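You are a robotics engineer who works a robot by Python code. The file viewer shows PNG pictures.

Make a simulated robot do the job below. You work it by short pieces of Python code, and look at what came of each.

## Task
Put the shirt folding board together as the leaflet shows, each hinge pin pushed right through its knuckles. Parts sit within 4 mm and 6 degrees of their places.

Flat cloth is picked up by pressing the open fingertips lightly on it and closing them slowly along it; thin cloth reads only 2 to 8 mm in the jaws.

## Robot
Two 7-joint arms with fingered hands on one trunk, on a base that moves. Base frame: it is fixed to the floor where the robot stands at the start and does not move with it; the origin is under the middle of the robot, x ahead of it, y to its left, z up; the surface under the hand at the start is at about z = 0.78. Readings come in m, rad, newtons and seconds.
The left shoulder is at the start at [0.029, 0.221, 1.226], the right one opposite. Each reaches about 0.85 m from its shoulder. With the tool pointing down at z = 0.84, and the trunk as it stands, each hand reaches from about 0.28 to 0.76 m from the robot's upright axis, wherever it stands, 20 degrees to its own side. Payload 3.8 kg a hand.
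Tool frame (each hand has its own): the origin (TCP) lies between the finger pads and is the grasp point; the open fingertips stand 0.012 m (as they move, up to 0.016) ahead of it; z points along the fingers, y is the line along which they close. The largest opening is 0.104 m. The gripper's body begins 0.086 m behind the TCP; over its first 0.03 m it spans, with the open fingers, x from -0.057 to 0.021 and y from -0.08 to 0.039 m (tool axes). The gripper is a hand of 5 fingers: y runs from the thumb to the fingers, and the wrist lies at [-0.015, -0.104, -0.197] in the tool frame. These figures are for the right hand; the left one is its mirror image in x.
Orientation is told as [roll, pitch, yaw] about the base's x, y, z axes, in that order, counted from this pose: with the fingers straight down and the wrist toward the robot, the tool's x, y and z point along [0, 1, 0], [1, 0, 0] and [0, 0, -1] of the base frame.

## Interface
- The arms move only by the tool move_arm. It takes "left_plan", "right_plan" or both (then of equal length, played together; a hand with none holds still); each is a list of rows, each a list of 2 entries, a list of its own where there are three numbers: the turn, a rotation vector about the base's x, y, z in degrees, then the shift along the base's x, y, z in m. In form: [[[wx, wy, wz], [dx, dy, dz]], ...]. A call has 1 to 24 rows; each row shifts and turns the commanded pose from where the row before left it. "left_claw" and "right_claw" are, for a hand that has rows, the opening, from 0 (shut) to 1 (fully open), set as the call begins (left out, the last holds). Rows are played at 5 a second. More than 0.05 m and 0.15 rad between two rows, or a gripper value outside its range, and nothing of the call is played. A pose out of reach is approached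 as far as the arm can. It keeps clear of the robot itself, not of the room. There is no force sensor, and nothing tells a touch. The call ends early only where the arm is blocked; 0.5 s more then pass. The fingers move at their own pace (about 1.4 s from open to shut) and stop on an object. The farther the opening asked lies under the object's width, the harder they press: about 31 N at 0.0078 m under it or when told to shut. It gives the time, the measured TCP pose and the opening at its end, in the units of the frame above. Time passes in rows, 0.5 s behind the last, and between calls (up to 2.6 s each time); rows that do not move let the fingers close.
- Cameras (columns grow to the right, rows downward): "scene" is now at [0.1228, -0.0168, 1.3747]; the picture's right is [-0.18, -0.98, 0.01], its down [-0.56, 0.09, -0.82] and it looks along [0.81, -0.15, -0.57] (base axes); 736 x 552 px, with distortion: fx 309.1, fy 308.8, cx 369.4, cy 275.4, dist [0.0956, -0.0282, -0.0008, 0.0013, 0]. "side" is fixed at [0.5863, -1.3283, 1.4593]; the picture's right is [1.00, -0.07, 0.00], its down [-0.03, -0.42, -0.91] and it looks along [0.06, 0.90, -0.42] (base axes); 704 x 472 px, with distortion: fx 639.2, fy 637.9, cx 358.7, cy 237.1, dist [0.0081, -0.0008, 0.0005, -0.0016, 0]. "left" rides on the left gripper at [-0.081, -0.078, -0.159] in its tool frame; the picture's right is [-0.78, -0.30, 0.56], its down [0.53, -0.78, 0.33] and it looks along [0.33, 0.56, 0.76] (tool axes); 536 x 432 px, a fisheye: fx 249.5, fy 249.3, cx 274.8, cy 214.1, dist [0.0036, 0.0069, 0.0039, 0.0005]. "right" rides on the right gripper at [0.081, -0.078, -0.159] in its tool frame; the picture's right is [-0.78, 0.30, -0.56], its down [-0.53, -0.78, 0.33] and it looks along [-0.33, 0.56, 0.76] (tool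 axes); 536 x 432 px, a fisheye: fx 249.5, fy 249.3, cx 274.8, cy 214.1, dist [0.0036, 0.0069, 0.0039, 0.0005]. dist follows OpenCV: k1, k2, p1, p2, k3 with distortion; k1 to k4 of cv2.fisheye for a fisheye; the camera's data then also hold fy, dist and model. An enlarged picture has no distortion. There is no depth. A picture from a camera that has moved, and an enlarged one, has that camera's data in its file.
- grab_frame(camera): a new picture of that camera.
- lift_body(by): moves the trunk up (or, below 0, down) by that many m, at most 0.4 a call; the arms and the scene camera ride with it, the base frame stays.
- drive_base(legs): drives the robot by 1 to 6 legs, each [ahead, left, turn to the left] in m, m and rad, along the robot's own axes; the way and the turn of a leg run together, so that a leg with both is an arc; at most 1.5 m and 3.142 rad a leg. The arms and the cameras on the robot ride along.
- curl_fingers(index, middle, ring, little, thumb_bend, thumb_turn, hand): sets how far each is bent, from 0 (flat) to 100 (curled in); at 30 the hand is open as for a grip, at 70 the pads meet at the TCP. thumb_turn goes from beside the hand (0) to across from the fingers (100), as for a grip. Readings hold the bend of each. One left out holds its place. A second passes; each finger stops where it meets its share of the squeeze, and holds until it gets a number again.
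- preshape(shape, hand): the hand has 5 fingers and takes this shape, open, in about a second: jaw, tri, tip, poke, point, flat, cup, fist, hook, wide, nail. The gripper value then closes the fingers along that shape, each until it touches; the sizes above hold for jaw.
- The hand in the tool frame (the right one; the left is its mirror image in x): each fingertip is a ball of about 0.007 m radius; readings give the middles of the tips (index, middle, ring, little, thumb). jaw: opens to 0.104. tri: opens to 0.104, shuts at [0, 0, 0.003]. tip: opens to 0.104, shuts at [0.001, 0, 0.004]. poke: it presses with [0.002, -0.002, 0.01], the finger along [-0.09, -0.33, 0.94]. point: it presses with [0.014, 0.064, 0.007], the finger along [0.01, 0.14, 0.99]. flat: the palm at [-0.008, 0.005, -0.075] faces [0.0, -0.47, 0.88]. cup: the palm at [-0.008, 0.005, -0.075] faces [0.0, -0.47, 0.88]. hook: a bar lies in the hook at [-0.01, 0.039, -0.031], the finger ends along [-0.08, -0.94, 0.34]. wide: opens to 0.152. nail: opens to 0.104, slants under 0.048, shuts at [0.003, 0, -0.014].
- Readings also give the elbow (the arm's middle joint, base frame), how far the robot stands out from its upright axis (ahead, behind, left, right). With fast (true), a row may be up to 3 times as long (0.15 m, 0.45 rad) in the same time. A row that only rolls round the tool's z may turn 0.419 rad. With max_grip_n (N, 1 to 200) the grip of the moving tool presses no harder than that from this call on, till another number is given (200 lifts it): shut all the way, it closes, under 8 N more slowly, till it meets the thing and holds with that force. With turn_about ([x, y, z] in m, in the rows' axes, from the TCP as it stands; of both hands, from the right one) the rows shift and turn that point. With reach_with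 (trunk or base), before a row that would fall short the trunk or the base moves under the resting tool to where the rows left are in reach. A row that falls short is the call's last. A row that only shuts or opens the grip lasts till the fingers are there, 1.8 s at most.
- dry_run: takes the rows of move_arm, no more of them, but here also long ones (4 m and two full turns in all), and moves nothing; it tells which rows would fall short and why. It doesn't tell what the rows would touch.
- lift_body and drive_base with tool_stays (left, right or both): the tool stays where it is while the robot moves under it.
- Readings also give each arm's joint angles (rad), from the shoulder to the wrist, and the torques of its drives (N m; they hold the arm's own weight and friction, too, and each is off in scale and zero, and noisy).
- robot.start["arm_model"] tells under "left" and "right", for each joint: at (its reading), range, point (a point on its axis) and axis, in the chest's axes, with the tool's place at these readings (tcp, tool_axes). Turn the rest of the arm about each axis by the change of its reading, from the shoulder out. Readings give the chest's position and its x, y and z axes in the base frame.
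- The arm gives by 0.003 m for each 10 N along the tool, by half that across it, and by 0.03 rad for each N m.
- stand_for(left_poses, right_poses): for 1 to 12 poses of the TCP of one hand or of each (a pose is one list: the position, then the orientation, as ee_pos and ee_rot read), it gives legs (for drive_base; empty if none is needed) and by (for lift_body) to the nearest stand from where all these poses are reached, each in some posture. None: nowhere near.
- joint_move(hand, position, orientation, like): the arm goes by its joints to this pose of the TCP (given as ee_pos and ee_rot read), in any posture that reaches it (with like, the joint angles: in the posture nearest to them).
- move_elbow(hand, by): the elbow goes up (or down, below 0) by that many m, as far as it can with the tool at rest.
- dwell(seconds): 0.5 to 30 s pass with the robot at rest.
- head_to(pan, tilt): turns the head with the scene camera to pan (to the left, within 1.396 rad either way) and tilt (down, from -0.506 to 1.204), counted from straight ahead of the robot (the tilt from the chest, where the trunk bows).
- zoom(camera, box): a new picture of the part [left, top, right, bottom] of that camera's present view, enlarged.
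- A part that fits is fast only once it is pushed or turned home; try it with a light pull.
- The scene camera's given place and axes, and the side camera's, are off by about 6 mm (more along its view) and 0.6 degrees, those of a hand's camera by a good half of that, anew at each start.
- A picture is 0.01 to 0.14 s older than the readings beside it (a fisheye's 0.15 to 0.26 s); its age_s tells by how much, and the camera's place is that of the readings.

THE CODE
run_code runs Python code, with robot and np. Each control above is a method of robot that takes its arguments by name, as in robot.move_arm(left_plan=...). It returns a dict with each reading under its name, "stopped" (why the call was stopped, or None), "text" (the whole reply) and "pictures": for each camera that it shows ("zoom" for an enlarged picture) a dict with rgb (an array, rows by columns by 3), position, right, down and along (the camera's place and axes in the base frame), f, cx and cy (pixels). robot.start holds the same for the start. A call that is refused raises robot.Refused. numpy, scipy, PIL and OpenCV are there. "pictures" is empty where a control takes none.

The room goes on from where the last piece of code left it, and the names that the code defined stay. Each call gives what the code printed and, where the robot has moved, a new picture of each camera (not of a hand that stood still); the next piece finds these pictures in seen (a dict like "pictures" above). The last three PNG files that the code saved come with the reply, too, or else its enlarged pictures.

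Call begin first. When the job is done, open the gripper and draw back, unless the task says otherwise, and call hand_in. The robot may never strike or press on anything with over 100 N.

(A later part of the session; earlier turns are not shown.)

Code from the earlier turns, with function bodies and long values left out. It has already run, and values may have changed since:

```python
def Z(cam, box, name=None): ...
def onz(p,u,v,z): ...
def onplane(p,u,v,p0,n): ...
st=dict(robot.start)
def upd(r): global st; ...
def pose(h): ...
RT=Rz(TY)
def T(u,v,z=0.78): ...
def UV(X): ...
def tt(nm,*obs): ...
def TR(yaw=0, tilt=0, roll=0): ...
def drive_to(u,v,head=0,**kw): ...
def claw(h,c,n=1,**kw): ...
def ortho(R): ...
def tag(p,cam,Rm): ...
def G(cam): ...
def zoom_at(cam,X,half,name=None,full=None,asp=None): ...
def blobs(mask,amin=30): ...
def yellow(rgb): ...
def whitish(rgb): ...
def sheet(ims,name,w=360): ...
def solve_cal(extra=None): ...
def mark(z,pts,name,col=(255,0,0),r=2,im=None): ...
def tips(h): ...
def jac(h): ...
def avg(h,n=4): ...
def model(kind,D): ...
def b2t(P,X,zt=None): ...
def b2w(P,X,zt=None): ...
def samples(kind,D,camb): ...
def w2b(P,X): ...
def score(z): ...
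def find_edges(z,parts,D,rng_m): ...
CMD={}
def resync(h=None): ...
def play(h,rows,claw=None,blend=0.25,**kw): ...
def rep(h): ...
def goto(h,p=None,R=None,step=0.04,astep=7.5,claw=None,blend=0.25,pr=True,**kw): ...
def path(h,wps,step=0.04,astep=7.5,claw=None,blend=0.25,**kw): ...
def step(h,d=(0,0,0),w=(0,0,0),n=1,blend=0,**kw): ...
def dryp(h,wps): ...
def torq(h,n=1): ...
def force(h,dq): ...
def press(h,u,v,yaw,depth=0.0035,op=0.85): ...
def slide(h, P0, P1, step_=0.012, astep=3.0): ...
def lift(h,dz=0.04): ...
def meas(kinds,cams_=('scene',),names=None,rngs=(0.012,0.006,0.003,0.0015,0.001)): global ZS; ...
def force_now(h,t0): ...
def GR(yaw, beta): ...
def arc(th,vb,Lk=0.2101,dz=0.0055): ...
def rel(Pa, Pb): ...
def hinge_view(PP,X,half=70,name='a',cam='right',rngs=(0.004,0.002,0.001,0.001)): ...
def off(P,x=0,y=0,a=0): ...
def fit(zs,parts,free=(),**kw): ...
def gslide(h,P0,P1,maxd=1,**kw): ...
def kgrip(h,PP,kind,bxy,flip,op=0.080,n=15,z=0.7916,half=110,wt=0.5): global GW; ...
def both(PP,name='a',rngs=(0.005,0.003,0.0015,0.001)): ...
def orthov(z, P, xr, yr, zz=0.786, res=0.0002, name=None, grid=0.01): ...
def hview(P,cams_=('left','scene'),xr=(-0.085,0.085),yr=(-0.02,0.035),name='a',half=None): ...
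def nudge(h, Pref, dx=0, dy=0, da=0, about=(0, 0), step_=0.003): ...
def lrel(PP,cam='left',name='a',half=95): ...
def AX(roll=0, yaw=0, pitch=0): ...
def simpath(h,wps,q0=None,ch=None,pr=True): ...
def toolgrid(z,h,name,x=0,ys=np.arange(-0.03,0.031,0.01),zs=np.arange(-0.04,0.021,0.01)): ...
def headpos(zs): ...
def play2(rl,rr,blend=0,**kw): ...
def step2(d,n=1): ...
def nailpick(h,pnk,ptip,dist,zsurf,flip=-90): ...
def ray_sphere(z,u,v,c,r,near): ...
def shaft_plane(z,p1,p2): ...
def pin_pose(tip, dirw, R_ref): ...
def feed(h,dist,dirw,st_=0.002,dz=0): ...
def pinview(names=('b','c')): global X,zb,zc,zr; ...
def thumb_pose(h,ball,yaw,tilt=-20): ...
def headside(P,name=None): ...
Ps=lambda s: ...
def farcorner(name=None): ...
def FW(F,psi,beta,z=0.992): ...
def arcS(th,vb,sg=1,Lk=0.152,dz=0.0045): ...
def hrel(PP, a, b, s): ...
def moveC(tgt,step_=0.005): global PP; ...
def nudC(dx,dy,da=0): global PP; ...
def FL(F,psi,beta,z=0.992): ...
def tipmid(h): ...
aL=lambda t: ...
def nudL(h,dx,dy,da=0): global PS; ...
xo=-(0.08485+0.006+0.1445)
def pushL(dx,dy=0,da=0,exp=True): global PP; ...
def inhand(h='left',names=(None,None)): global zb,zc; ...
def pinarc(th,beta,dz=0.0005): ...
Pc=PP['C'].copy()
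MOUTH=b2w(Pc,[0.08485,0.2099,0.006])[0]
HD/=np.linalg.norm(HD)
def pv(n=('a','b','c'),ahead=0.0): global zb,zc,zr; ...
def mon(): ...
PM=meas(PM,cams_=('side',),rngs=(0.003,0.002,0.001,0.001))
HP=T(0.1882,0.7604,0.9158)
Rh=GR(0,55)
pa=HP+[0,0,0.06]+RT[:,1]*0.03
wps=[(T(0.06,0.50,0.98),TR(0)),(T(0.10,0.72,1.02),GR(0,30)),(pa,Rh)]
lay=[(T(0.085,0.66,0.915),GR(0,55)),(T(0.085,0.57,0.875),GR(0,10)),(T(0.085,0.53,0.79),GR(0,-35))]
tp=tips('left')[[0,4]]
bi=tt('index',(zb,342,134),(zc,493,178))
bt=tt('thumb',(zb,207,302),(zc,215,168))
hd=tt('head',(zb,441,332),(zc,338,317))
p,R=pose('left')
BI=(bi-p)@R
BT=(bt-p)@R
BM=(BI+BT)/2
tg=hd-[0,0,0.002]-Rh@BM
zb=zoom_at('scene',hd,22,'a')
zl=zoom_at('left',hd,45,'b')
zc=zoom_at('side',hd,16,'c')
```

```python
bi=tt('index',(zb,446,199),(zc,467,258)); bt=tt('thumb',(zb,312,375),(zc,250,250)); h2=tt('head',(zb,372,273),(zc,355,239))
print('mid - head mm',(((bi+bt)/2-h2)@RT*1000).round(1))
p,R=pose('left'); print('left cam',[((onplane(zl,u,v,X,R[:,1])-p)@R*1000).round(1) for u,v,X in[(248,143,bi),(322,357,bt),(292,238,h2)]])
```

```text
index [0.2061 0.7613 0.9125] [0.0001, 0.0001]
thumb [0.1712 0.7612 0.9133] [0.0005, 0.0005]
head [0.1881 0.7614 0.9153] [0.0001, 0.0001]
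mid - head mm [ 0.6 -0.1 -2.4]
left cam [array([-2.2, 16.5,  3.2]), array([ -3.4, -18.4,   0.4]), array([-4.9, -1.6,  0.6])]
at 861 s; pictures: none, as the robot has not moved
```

```python
claw('left',0.0,max_grip_n=14); claw('left',0.0); GW=st['left_gripper_width']
step('left',(0,0,0.015),n=3); upd(robot.dwell(seconds=0.5))
def pinl(name=None):
    z=tag(Z('left',[225,205,345,325],name),'left',G('left')['Rm']); b=max(blobs(yellow(z['rgb']),100),key=lambda b:b[2]); print('   head in left cam',np.round(b,1),'w',st['left_gripper_width']); return np.array(b)
b0=pinl('a'); upd(robot.dwell(seconds=4)); b1=pinl('b')
zc=zoom_at('side',pose('left')[0],16,'c')
```

```text
left width 0.0075 bend [68.0, 96.0, 98.0, 99.0, 68.0, 100.0] t 861.8
left width 0.0075 bend [68.0, 99.0, 100.0, 100.0, 68.0, 100.0] t 862.4
   head in left cam [ 259.5  169.4 3027. ] w 0.0075
   head in left cam [ 253.   172.3 3748. ] w 0.0067
at 868 s; pictures: scene, left, side, a.png, b.png, c.png
```

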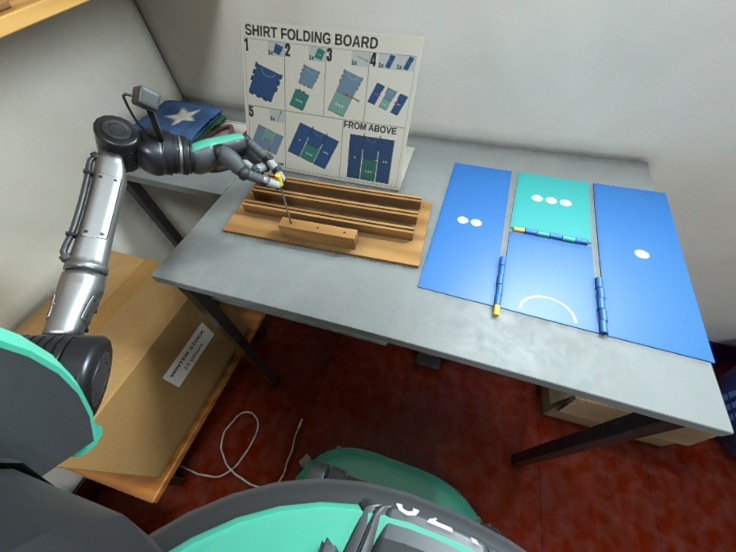

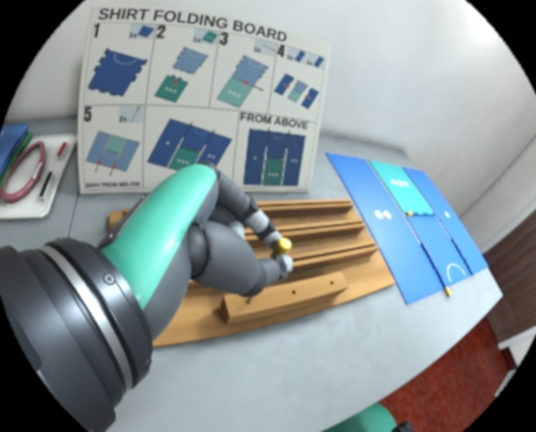

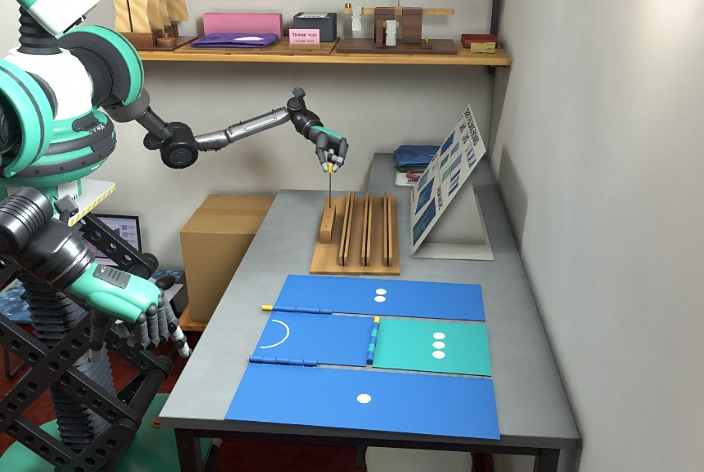

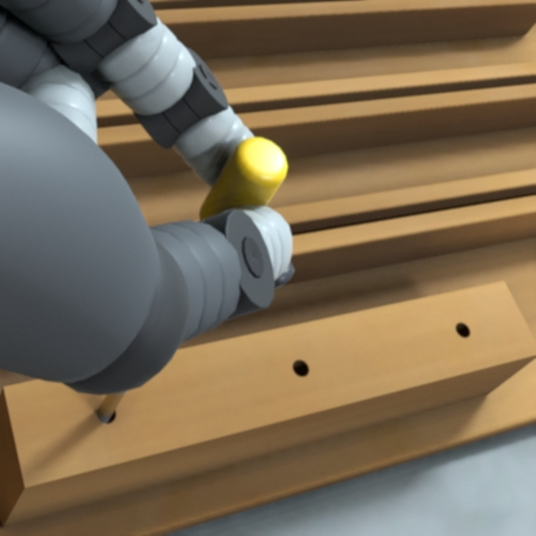

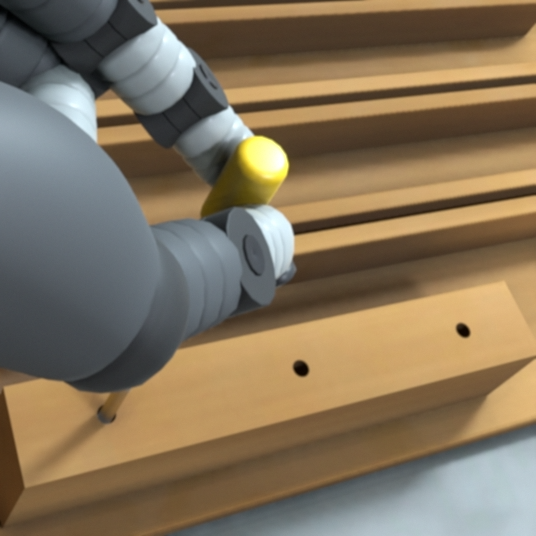

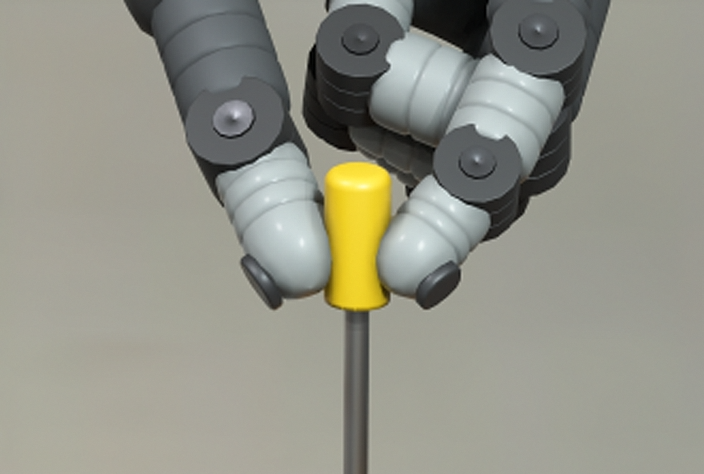

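```python
step('left',(0,0,0.034),n=6); upd(robot.dwell(seconds=0.5)); print(st['left_gripper_width'])
p=UV(CMD['left'][0])
path('left',[(T(p[0]-0.015,p[1],p[2]),Rh)],step=0.006,blend=0)
path('left',[(T(0.12,0.73,p[2]),Rh),(T(0.09,0.69,0.925),Rh),(T(0.08,0.65,0.914),Rh)],step=0.012,astep=3,blend=0)
upd(robot.dwell(seconds=0.5)); pinl('c')
X=pose('left')[0]-[0,0,0.065]
zb=zoom_at('scene',X,55,'a'); zc=zoom_at('side',X,50,'b')
```

```text
0.0067
left at [0.1748 0.7627 0.9641] off mm [0.8 1.1 1. ] deg [ 0.2 -0.2  0.3] w 0.0067 elb [-0.23  0.83  0.97]
left at [0.0789 0.6513 0.9144] off mm [-1.1  1.3  0.4] deg [ 0.2  0.2 -0.2] w 0.0067 elb [-0.33  0.77  0.92]
   head in left cam [ 243.8  181.  2506. ] w 0.0067
at 875 s; pictures: scene, left, side, c.png, a.png, b.png
```

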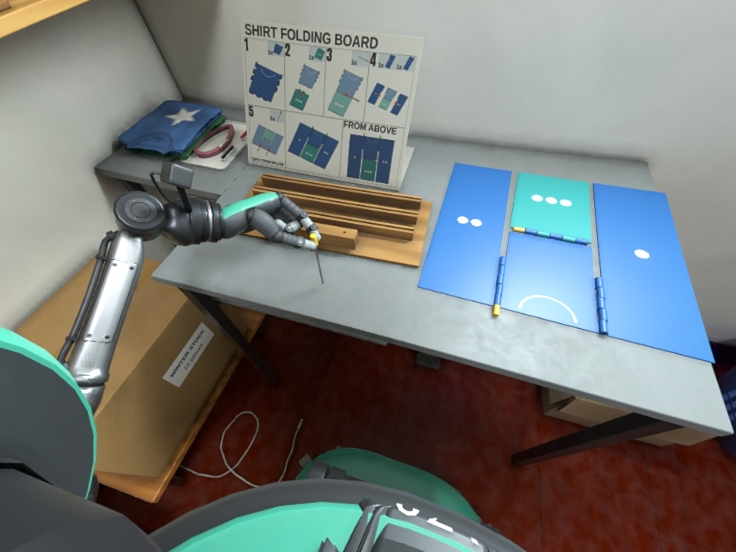

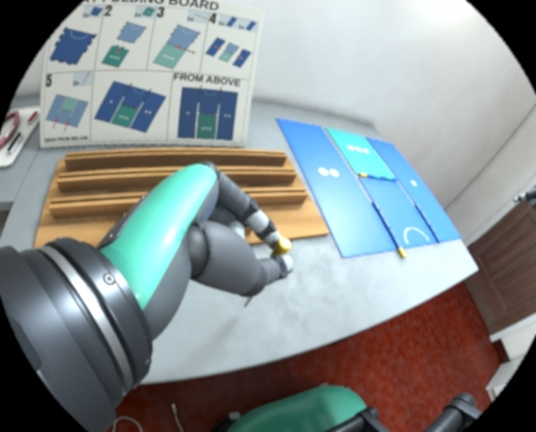

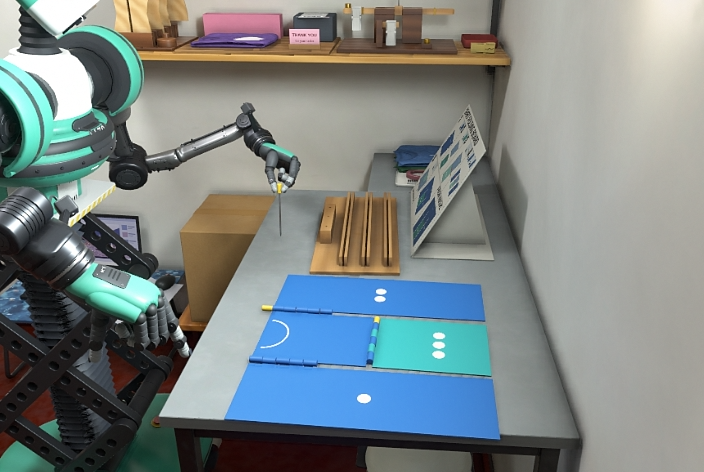

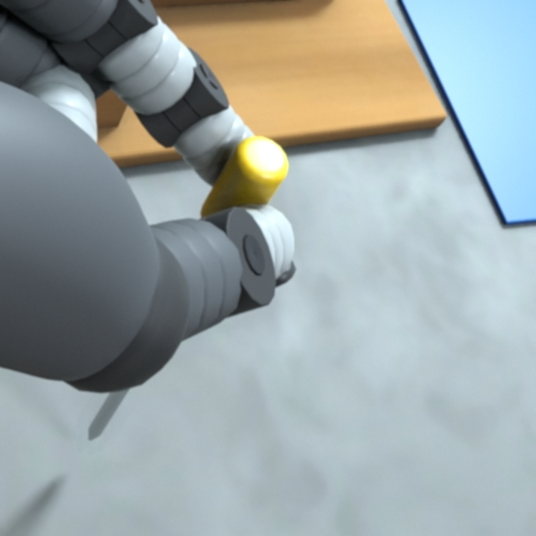

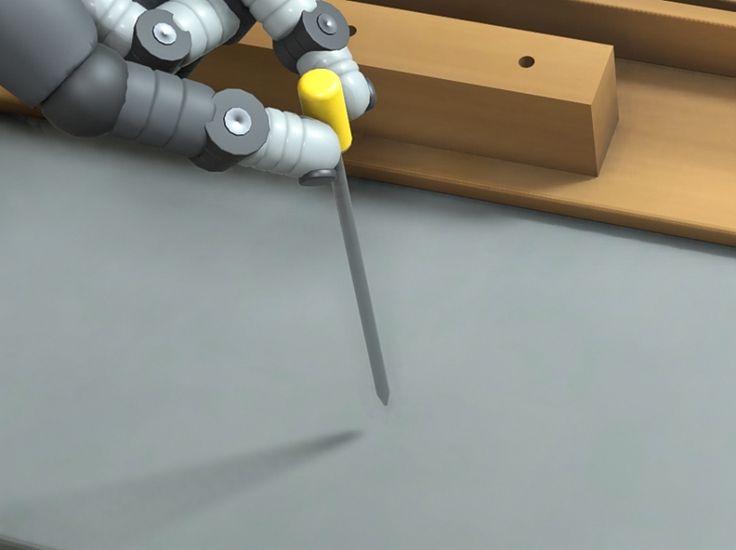

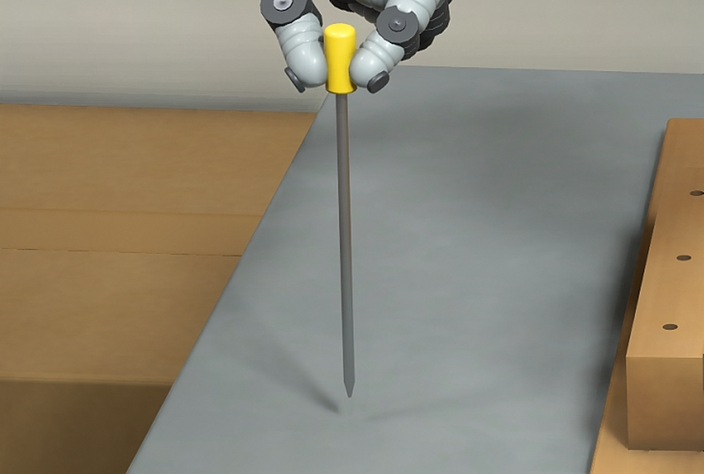

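```python
ptip=tt('tip',(zb,387,405),(zc,350,398)); p,R=pose('left'); TIPH=(ptip-p)@R; print(TIPH)
tipw=T(0.08,0.645,0.7845)
def about(beta,dz=0):
    R=GR(0,beta); return tipw+[0,0,dz]-R@TIPH,R
print([UV(about(b)[0]).round(4) for b in (55,10,-25,-33,-35)])
path('left',[about(b) for b in np.arange(55,9,-3)],step=0.008,astep=3,blend=0); upd(robot.dwell(seconds=0.5)); pinl('c')
X=(pose('left')[0]+tipw)/2
zb=zoom_at('scene',X,55,'a'); zc=zoom_at('side',X,50,'b')
```

```text
tip [0.0762 0.6521 0.7881] [0.0001, 0.0001]
[ 0.1035 -0.0022  0.0717]
[array([0.0822, 0.6444, 0.9104]), array([0.0822, 0.5555, 0.8731]), array([0.0822, 0.5209, 0.8057]), array([0.0822, 0.5192, 0.7883]), array([0.0822, 0.5191, 0.7839])]
left at [0.0824 0.5572 0.8735] off mm [0.3 1.7 0.4] deg [0.1 0.1 0.2] w 0.0067 elb [-0.27  0.77  0.92]
   head in left cam [ 248.   173.2 3672. ] w 0.0067
at 879 s; pictures: scene, left, side, c.png, a.png, b.png
```

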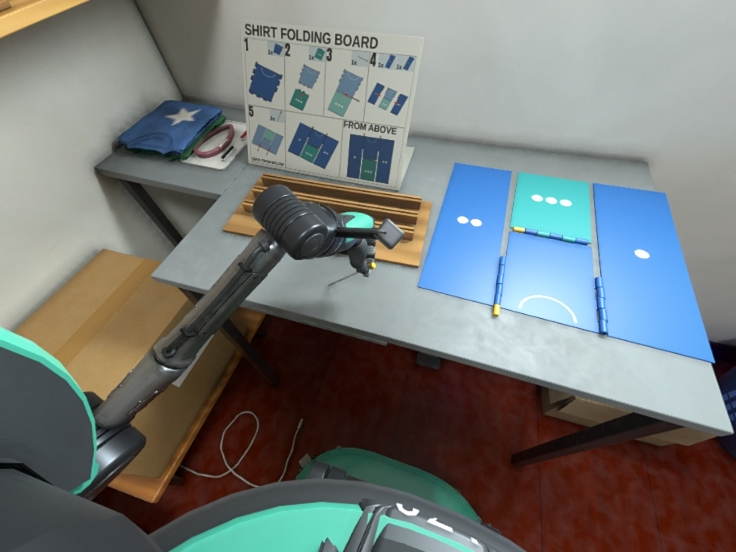

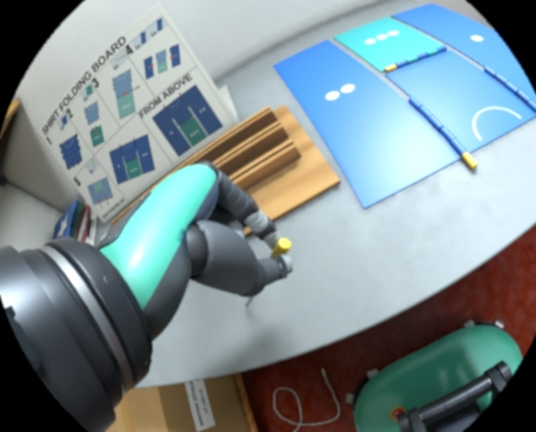

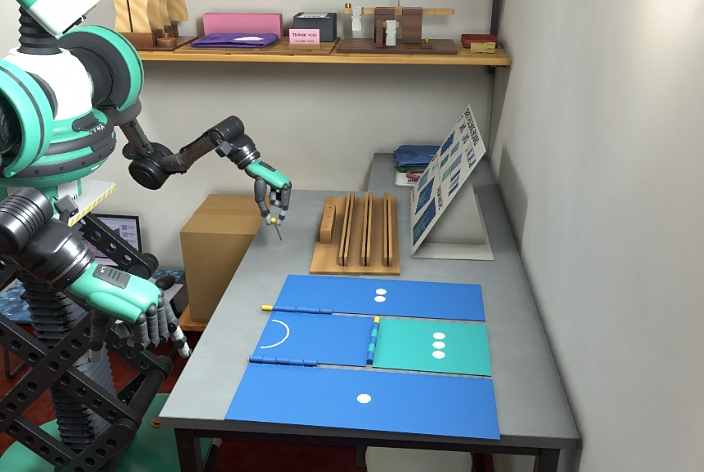

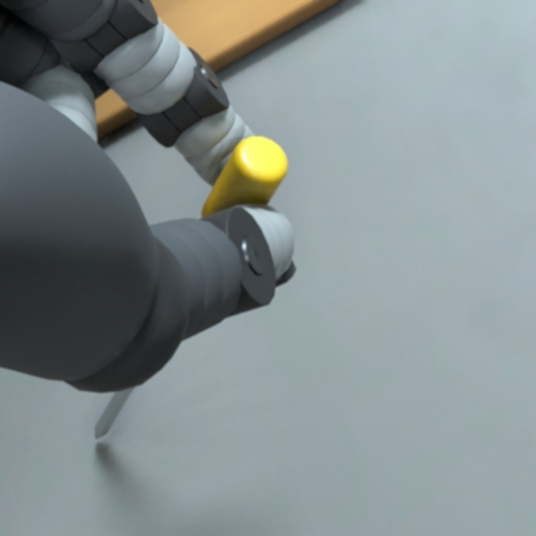

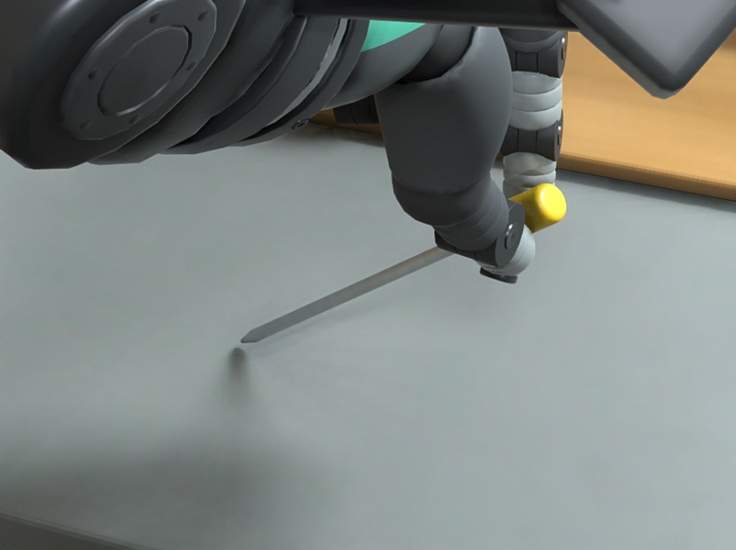

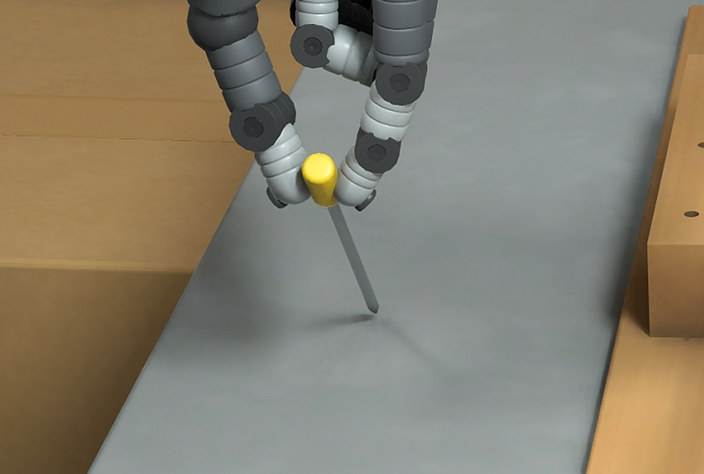

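```python
path('left',[about(b,0.001) for b in np.arange(7,-27,-3)],step=0.008,astep=3,blend=0); print(st['left_gripper_width'])
t0=torq('left',1)
for b in (-28,-30,-31,-32):
    goto('left',*about(b,0.0005),step=0.003,blend=0,pr=False); f=force_now('left',t0); zt_=tips('left')[[0,4],2]; print(b,zt_.round(4),f)
    if f[2]>3 or zt_.min()<0.7885: break
upd(robot.dwell(seconds=0.5)); pinl('c'); zc=zoom_at('side',pose('left')[0],25,'b')
```

```text
left at [0.0808 0.5218 0.8048] off mm [-1.3  1.3  0.2] deg [-0.1  0.  -0.2] w 0.0067 elb [-0.21  0.71  0.92]
0.0067
-28 [0.7961 0.7972] [-1.8  0.6  0.9]
-30 [0.7917 0.7927] [-1.   0.7  0.8]
-31 [0.7898 0.7908] [0.2 0.1 0.3]
-32 [0.788 0.789] [-1.8  0.4  1.1]
   head in left cam [ 247.  172. 3332.] w 0.0067
at 885 s; pictures: scene, left, side, c.png, b.png
```

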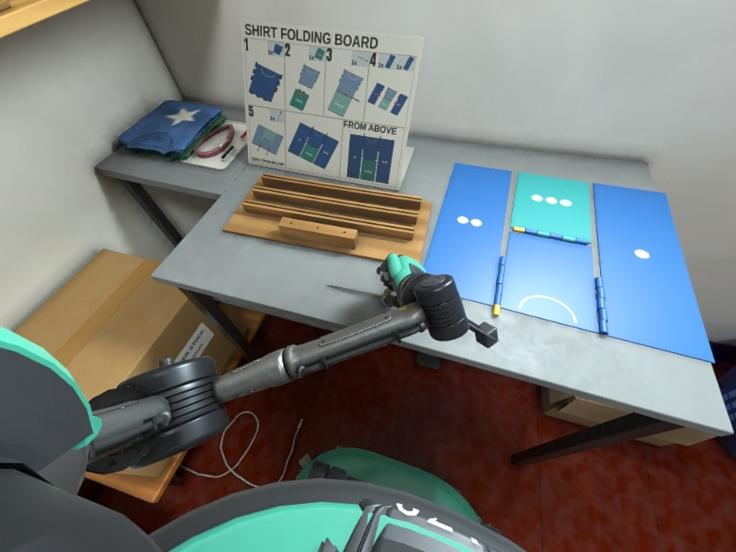

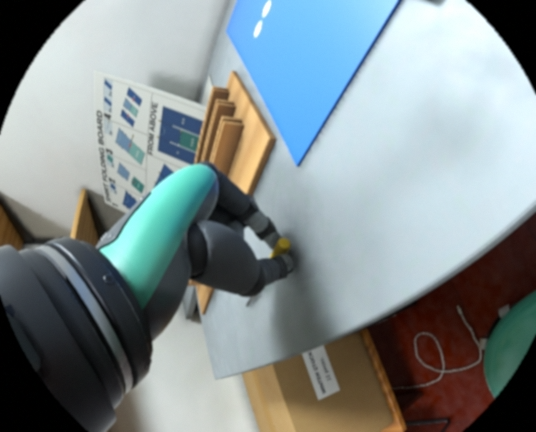

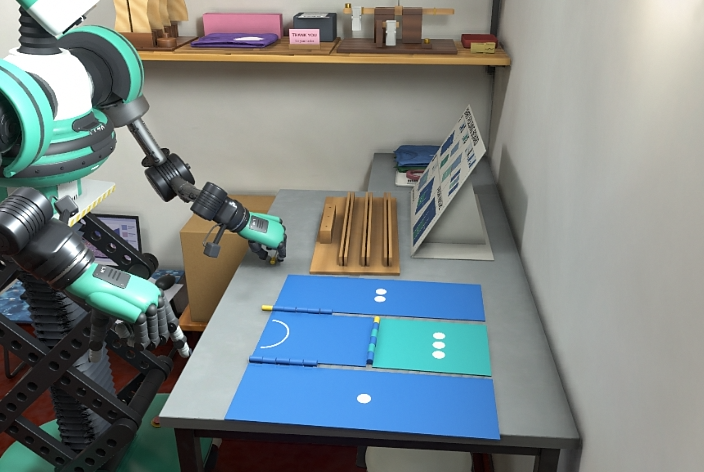

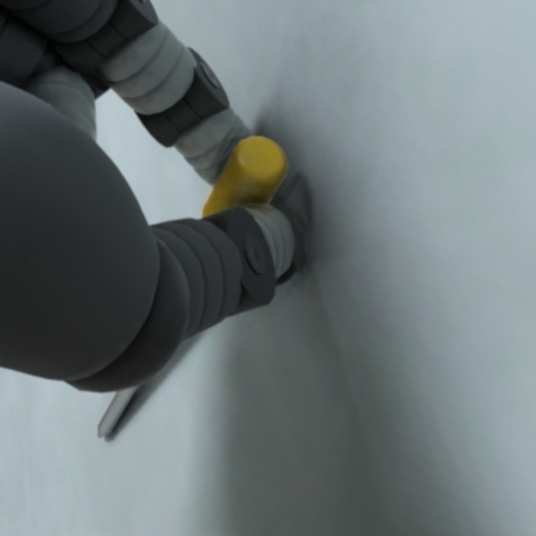

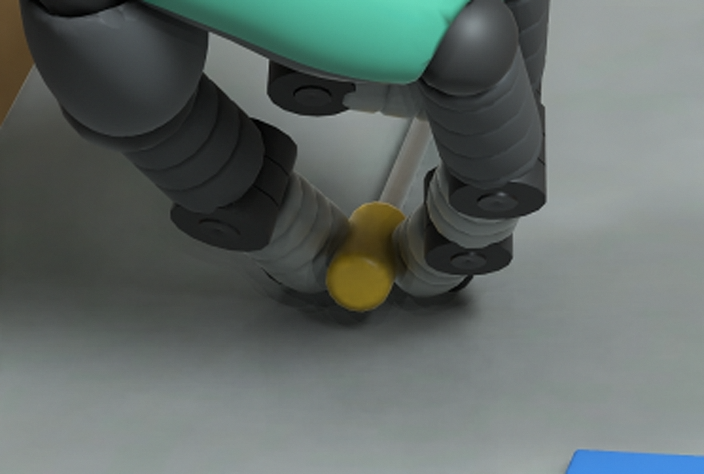

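```python
step('left',(0,0,-0.001)); print(force_now('left',t0),tips('left')[[0,4],2])
claw('left',0.0,max_grip_n=4); claw('left',0.022/0.104); claw('left',0.022/0.104); upd(robot.dwell(seconds=1))
step('left',(0,0,0.012),n=3); step('left',(0,0,0.03),n=2)
goto('left',T(0.10,0.66,0.93),TR(-5),max_grip_n=5)
upd(robot.preshape(shape='nail',hand='left')); resync(); claw('left',0.015/0.104); claw('left',0.015/0.104)
X=T(0.08,0.575,0.783)
zb=zoom_at('scene',X,50,'a'); zl=zoom_at('left',X,80,'b')
PP=meas(PM,cams_=('scene',),rngs=(0.003,0.002,0.001,0.001)); hrel(PP,'C','L',-1); hrel(PP,'C','R',1)
hview(PP['C'],('scene',),xr=(-0.11,-0.06),yr=(0.07,0.225),name='c')
```

```text
[-2.9  1.2  5. ] [0.787  0.7891]
left width 0.0068 bend [67.0, 100.0, 100.0, 100.0, 68.0, 100.0] t 885.7
left width 0.0276 bend [58.0, 93.0, 95.0, 97.0, 60.0, 100.0] t 887.2
left width 0.0248 bend [62.0, 97.0, 99.0, 100.0, 62.0, 100.0] t 887.9
left at [0.0993 0.6628 0.9301] off mm [-0.5  2.1  0.1] deg [-0.  -0.1 -0.2] w 0.0209 elb [-0.25  0.81  0.94]
left width 0.0158 bend [73.0, 93.0, 95.0, 96.0, 50.0, 100.0] t 895.6
left width 0.0157 bend [73.0, 93.0, 95.0, 96.0, 50.0, 100.0] t 895.9
{'C': [0.3269, 0.2289, -182.4755], 'F': [0.3271, 0.2289, -182.9445], 'R': [0.327, 0.2289, -182.0778], 'L': [0.3263, 0.2292, -182.0232]} {} n [[113, 157, 309, 204]] med 0.13
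  L in C: dx neck -1.31 dx inner -0.55 dy -0.05 da 0.45
  R in C: dx neck -1.42 dx inner -0.76 dy 0.51 da 0.40
scene camera in board frame [0.199 0.563 0.518]
at 896 s; pictures: scene, left, side, a.png, b.png, c.png
```

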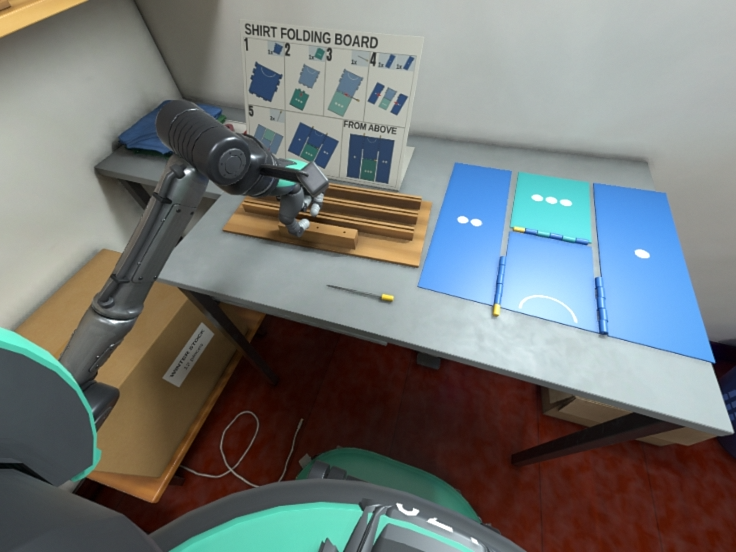

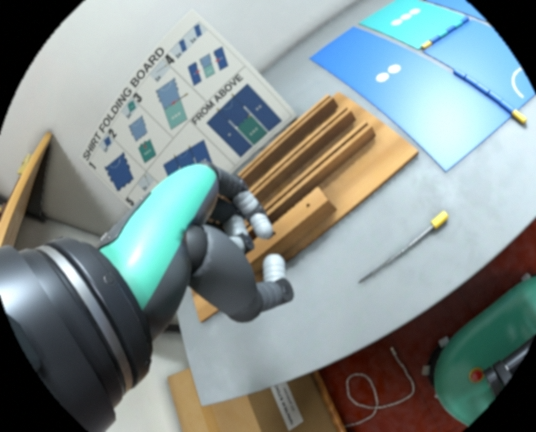

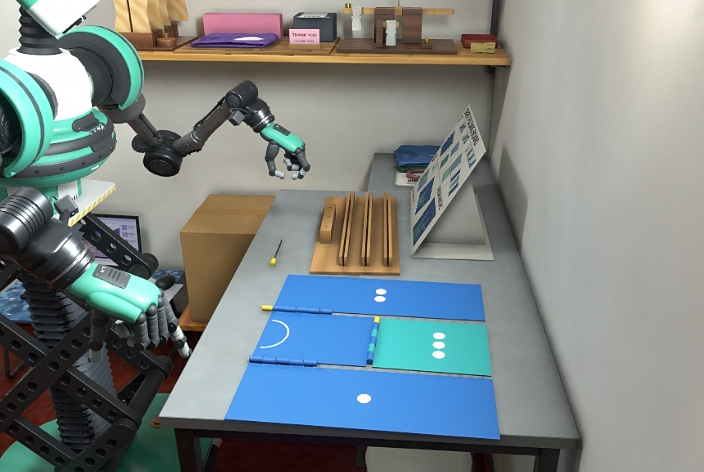

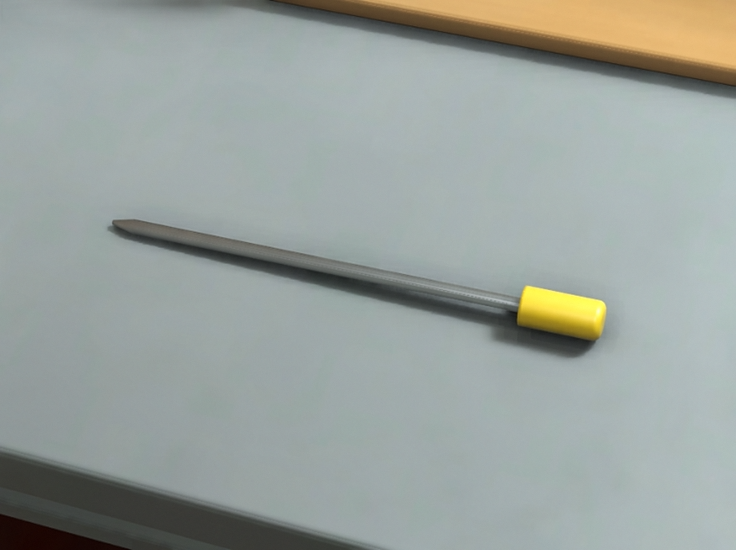

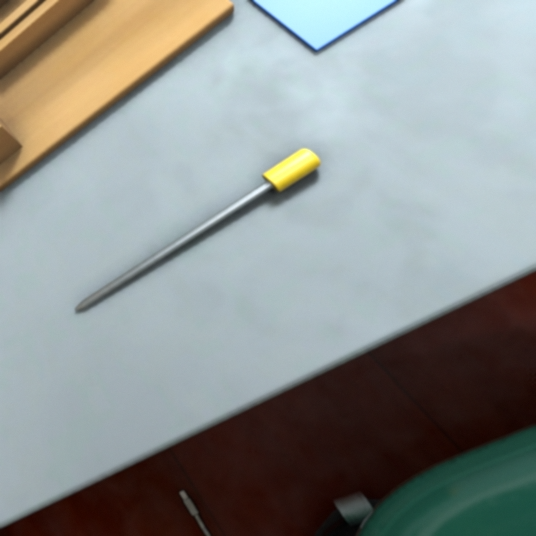

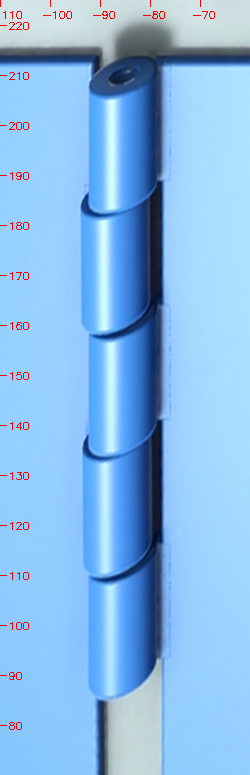

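```python
a1=onz(zb,518,305,0.7852); a2=onz(zb,113,223,0.7819); b1=onz(zl,270,184,0.7852); b2=onz(zl,76,311,0.7819)
for x in (a1,b1,a2,b2): print(UV(x).round(4))
pnk=a1*0.6+b1*0.4; ptip=a2*0.6+b2*0.4; dd=(ptip-pnk)/np.linalg.norm(ptip-pnk)
gpt=nailpick('left',pnk,ptip,0.024,0.78)
X=pose('left')[0]
zc=zoom_at('side',X,30,'b'); zl=zoom_at('left',X,70,'c')
```

```text
[0.081  0.5328 0.7852]
[0.0826 0.533  0.7852]
[0.0785 0.6474 0.7819]
[0.0798 0.6473 0.7819]
pin angle 91.31945083730739 [0.0811 0.5569 0.7845]
left width 0.0157 bend [73.0, 93.0, 95.0, 96.0, 50.0, 100.0] t 898.8
left at [0.0811 0.5584 0.7795] off mm [ 0.  -1.1  0.4] deg [-0.2  0.  -0. ] w 0.0157 elb [-0.3   0.75  0.91]
[0.0819 0.559  0.7766] 0.7761 [ 0.5 -0.7 -0.2]
[0.0819 0.5591 0.7764] 0.7751 [-1.8  0.5  1.5]
[0.082  0.5591 0.7761] 0.7741 [-1.1  0.4  0.9]
[0.0819 0.5597 0.7742] 0.7731 [-0.4  0.2  0.1]
[0.0808 0.56   0.7736] 0.7721 [ 1.7 -0.5 -1.1]
[0.0811 0.5601 0.7731] 0.7711 [-1.8  0.8  3.8]
left width 0.0034 bend [75.0, 93.0, 95.0, 96.0, 50.0, 100.0] t 904.7
left width 0.0009 bend [76.0, 95.0, 97.0, 99.0, 100.0, 100.0] t 905.4
[-0.0051, 0.0048, -0.0143] [-0.0027, -0.0079, -0.0162]
at 910 s; pictures: scene, left, side, a.png, b.png, c.png
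```

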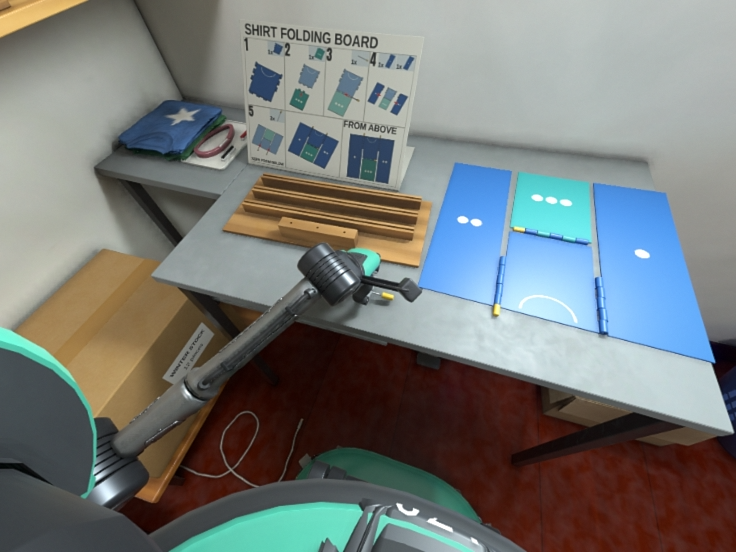

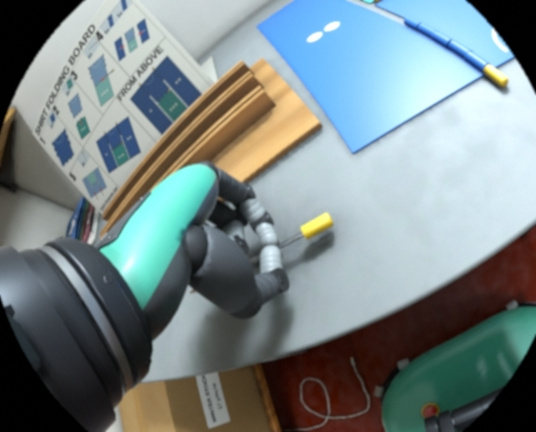

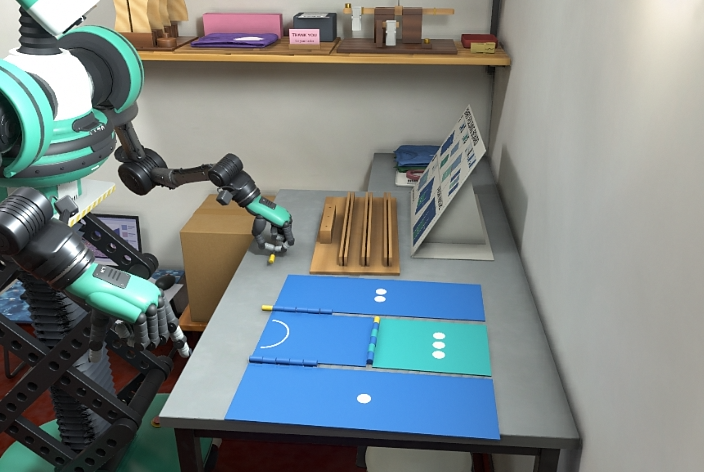

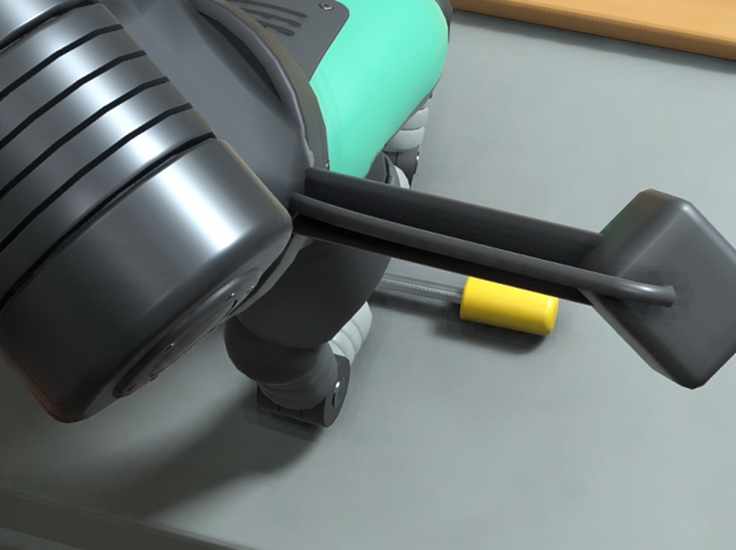

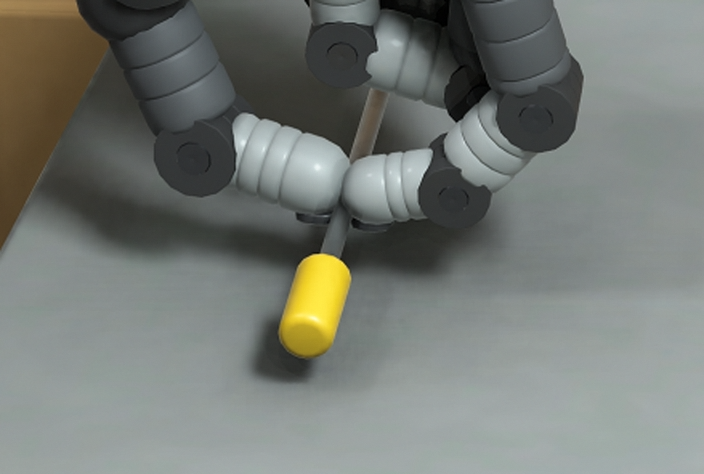

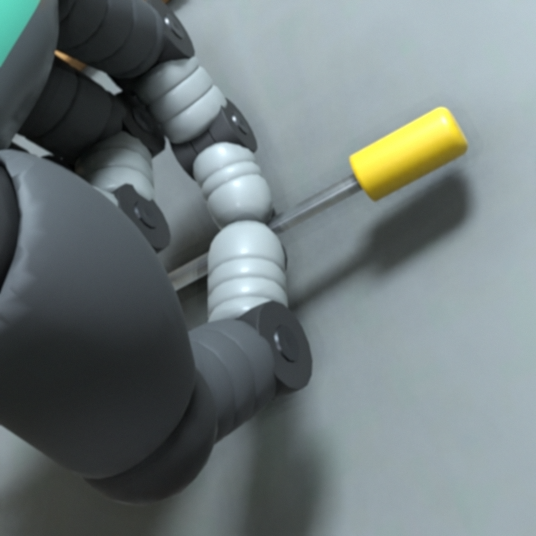

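```python
path('left',[(T(0.07,0.50,0.797),TR(0)),(T(0.06,0.41,0.80),TR(-35))],step=0.015,astep=4,blend=0)
r=drive_to(-0.345,0.20,0,tool_stays='left'); resync(); upd(robot.head_to(pan=0.0,tilt=0.85)); resync(); rep('left'); rep('right'); print(st['left_joint angles'],st['right_joint angles'])
PP=meas(PP,rngs=(0.004,0.002,0.001,0.001),names='a'); hrel(PP,'C','L',-1); hrel(PP,'C','R',1)
hview(PP['C'],('scene',),xr=(-0.11,-0.06),yr=(0.07,0.225),name='c')
```

```text
left at [0.0614 0.4097 0.8003] off mm [ 1.4 -0.3  0.3] deg [ 0.4 -0.4  0.4] w 0.0001 elb [-0.23  0.71  0.91]
base at [-0.3442  0.2013] head -0.32977536793618256
left at [0.061  0.4083 0.8005] off mm [0. 0. 0.] deg [0. 0. 0.] w 0.0001 elb [-0.3   0.65  1.  ]
right at [ 0.0445 -0.3279  0.9699] off mm [0. 0. 0.] deg [0. 0. 0.] w 0.0948 elb [-0.32 -0.25  1.01]
[-0.058, 0.92, -0.241, 2.149, 0.813, -0.963, -0.005] [-0.075, 0.827, 0.766, 1.85, 1.161, -1.566, -0.4]
{'C': [0.3269, 0.2283, -182.485], 'F': [0.3275, 0.2282, -182.864], 'R': [0.3281, 0.2284, -181.9581], 'L': [0.3259, 0.2282, -181.9185]} {} n [[143, 188, 210, 307]] med 0.16
  L in C: dx neck -2.10 dx inner -1.15 dy 0.18 da 0.57
  R in C: dx neck -1.67 dx inner -0.79 dy -0.35 da 0.53
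scene camera in board frame [-0.055  0.545  0.518]
at 919 s; pictures: scene, right, left, side, a.png, c.png
```

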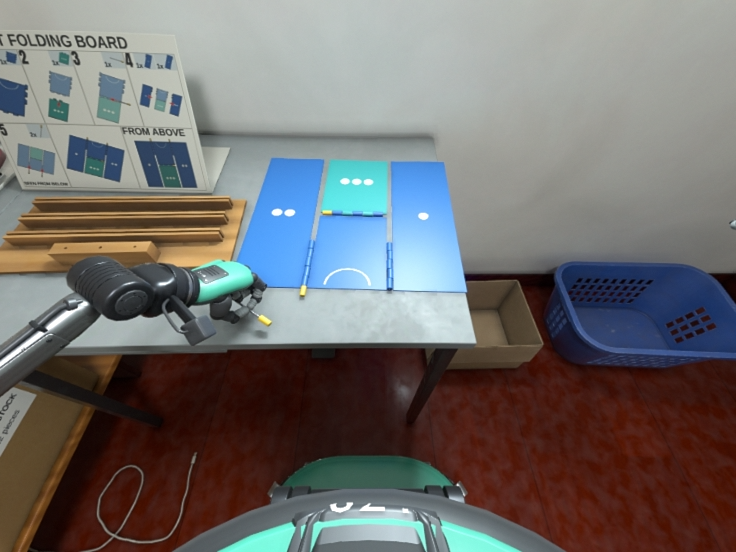

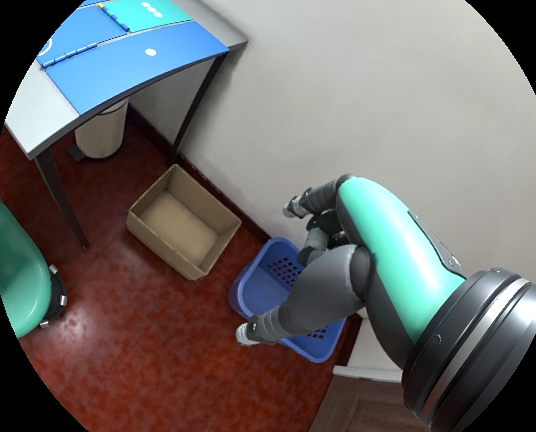

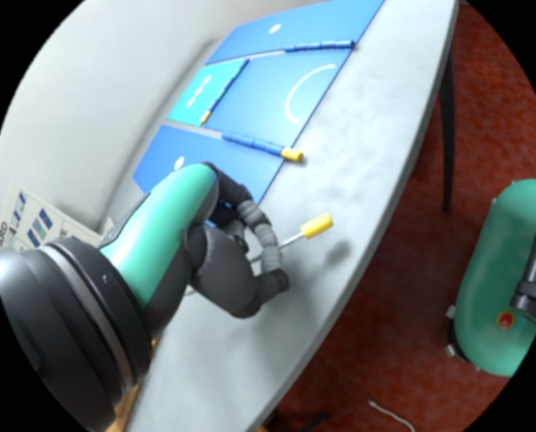

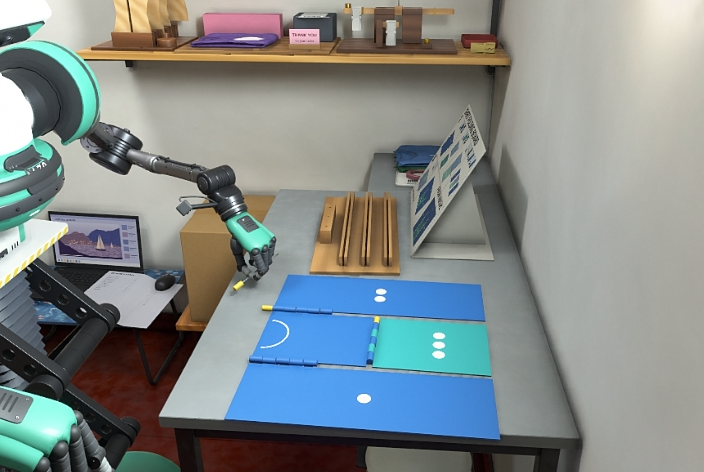

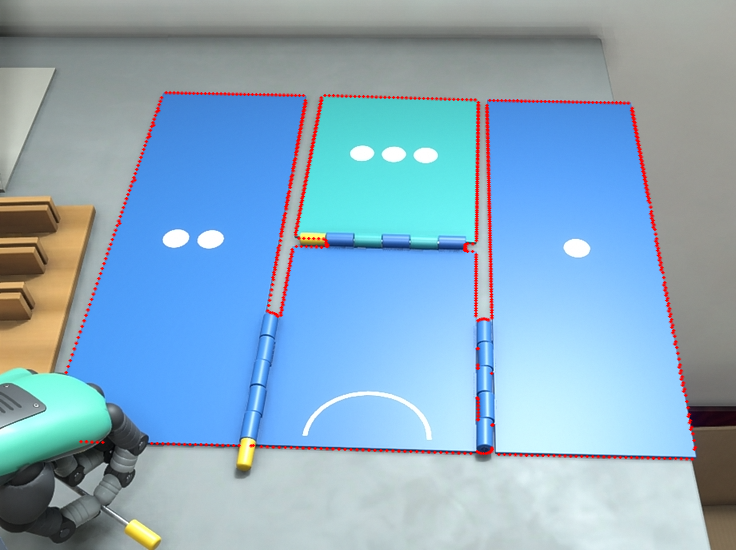

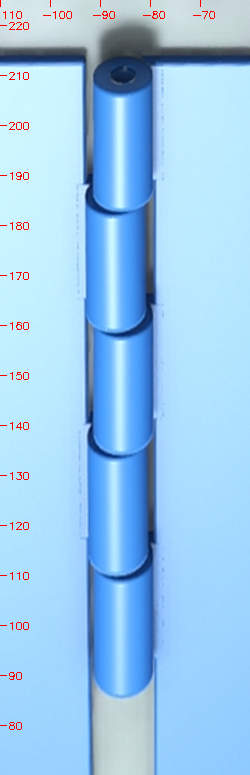

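```python
Rp=TR(15); ft=np.array(st['right_fingertips'])[0]
ball=b2w(PP['L'],[xo-0.007-0.007,0.115,0.0048])[0]; g=ball-Rp@ft
dryp('right',[(g+[0,0,0.08],Rp),(g,Rp)])
goto('right',g+[0,0,0.10]-RT[:,1]*0.03,Rp); goto('right',g+[0,0,0.02],Rp,step=0.02); goto('right',g,Rp,step=0.006,blend=0); upd(robot.dwell(seconds=0.5))
print((w2b(PP['L'],tips('right')[0])*1000).round(1), st['right_joint angles'])
GW=0.05; C0_=PP['C'].copy(); o=pushL(2.5,exp=False); o0=o.copy()
for i in range(8):
    if o[:,0].mean()>-0.55: break
    o=pushL(1.0 if abs(o-o0).max()<0.3 else 0.6,exp=False)
hview(PP['C'],('scene',),xr=(-0.11,-0.06),yr=(0.07,0.225),name='c')
```

```text
every row is in reach
right at [ 0.1502 -0.0591  0.8878] off mm [ 0.8  1.4 -0.2] deg [-0.1 -0.  -0.2] w 0.0948 elb [-0.24 -0.2   0.97]
right at [ 0.1499 -0.0307  0.8081] off mm [ 0.6  0.2 -0. ] deg [-0.1 -0.  -0.2] w 0.0948 elb [-0.25 -0.18  0.94]
right at [ 0.149  -0.031   0.7871] off mm [-0.1 -0.  -1. ] deg [-0.2 -0.  -0.1] w 0.0948 elb [-0.26 -0.17  0.94]
[-249.5  114.8    4.1] [0.187, 0.567, -0.248, 1.88, 0.511, -1.14, 0.117]
right at [ 0.1485 -0.0285  0.7875] off mm [-0.6 -0.1 -0.6] deg [-0.2 -0.1 -0.2] w 0.0948 elb [-0.26 -0.17  0.94]
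{'C': [0.3269, 0.2284, -182.4882], 'F': [0.3275, 0.2282, -182.8537], 'R': [0.3281, 0.2285, -181.9524], 'L': [0.3259, 0.2283, -181.939]} {} n [[143, 187, 215, 304]] med 0.16
   C moved [ 0.03  0.02 -0.  ]
  L in C: dx neck -1.99 dx inner -1.07 dy 0.14 da 0.55
right at [ 0.1483 -0.0265  0.7881] off mm [-1.   0.9  0. ] deg [-0.2 -0.1 -0.2] w 0.0948 elb [-0.26 -0.18  0.94]
{'C': [0.3269, 0.2283, -182.49], 'F': [0.3275, 0.2282, -182.864], 'R': [0.3281, 0.2284, -181.9537], 'L': [0.326, 0.2283, -181.9446]} {} n [[143, 187, 214, 306]] med 0.16
   C moved [-0.04  0.   -0.  ]
  L in C: dx neck -1.96 dx inner -1.05 dy 0.13 da 0.55
right at [ 0.1497 -0.0266  0.7895] off mm [ 0.4 -0.2  1.4] deg [-0.2 -0.1 -0.2] w 0.0948 elb [-0.26 -0.18  0.94]
{'C': [0.3269, 0.2283, -182.4882], 'F': [0.3275, 0.2282, -182.8638], 'R': [0.3281, 0.2284, -181.9549], 'L': [0.326, 0.2283, -181.9526]} {} n [[144, 187, 215, 306]] med 0.16
   C moved [-0.04  0.   -0.  ]
  L in C: dx neck -1.92 dx inner -1.02 dy 0.13 da 0.54
right at [ 0.1483 -0.0256  0.7893] off mm [-1.  -0.2  1.2] deg [-0.2 -0.1 -0.2] w 0.0948 elb [-0.26 -0.17  0.94]
{'C': [0.3269, 0.2283, -182.4855], 'F': [0.3275, 0.2281, -182.8662], 'R': [0.3281, 0.2284, -181.9592], 'L': [0.326, 0.2283, -181.9625]} {} n [[145, 187, 215, 306]] med 0.16
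   C moved [-0.07  0.   -0.  ]
  L in C: dx neck -1.85 dx inner -0.97 dy 0.12 da 0.52
right at [ 0.1483 -0.0253  0.7879] off mm [-1.1 -0.9 -0.2] deg [-0.  -0.1 -0.2] w 0.0948 elb [-0.26 -0.17  0.94]
{'C': [0.327, 0.2283, -182.5045], 'F': [0.3276, 0.2281, -182.8623], 'R': [0.3282, 0.2285, -181.9566], 'L': [0.3264, 0.2287, -182.0473]} {} n [[138, 187, 214, 286]] med 0.15
   C moved [-0.04 -0.07 -0.02]
  L in C: dx neck -1.18 dx inner -0.42 dy -0.02 da 0.46
right at [ 0.1485 -0.0224  0.7893] off mm [-0.9  1.5  1.2] deg [-0.2 -0.1 -0.2] w 0.0932 elb [-0.26 -0.17  0.94]
{'C': [0.327, 0.2283, -182.4859], 'F': [0.3276, 0.2281, -182.8624], 'R': [0.3282, 0.2284, -181.9594], 'L': [0.3266, 0.2291, -182.1172]} {} n [[136, 187, 215, 293]] med 0.16
   C moved [-0.07 -0.08 -0.  ]
  L in C: dx neck -0.46 dx inner 0.16 dy -0.12 da 0.37
scene camera in board frame [-0.055  0.545  0.518]
at 931 s; pictures: scene, right, side, a.png, c.png
```

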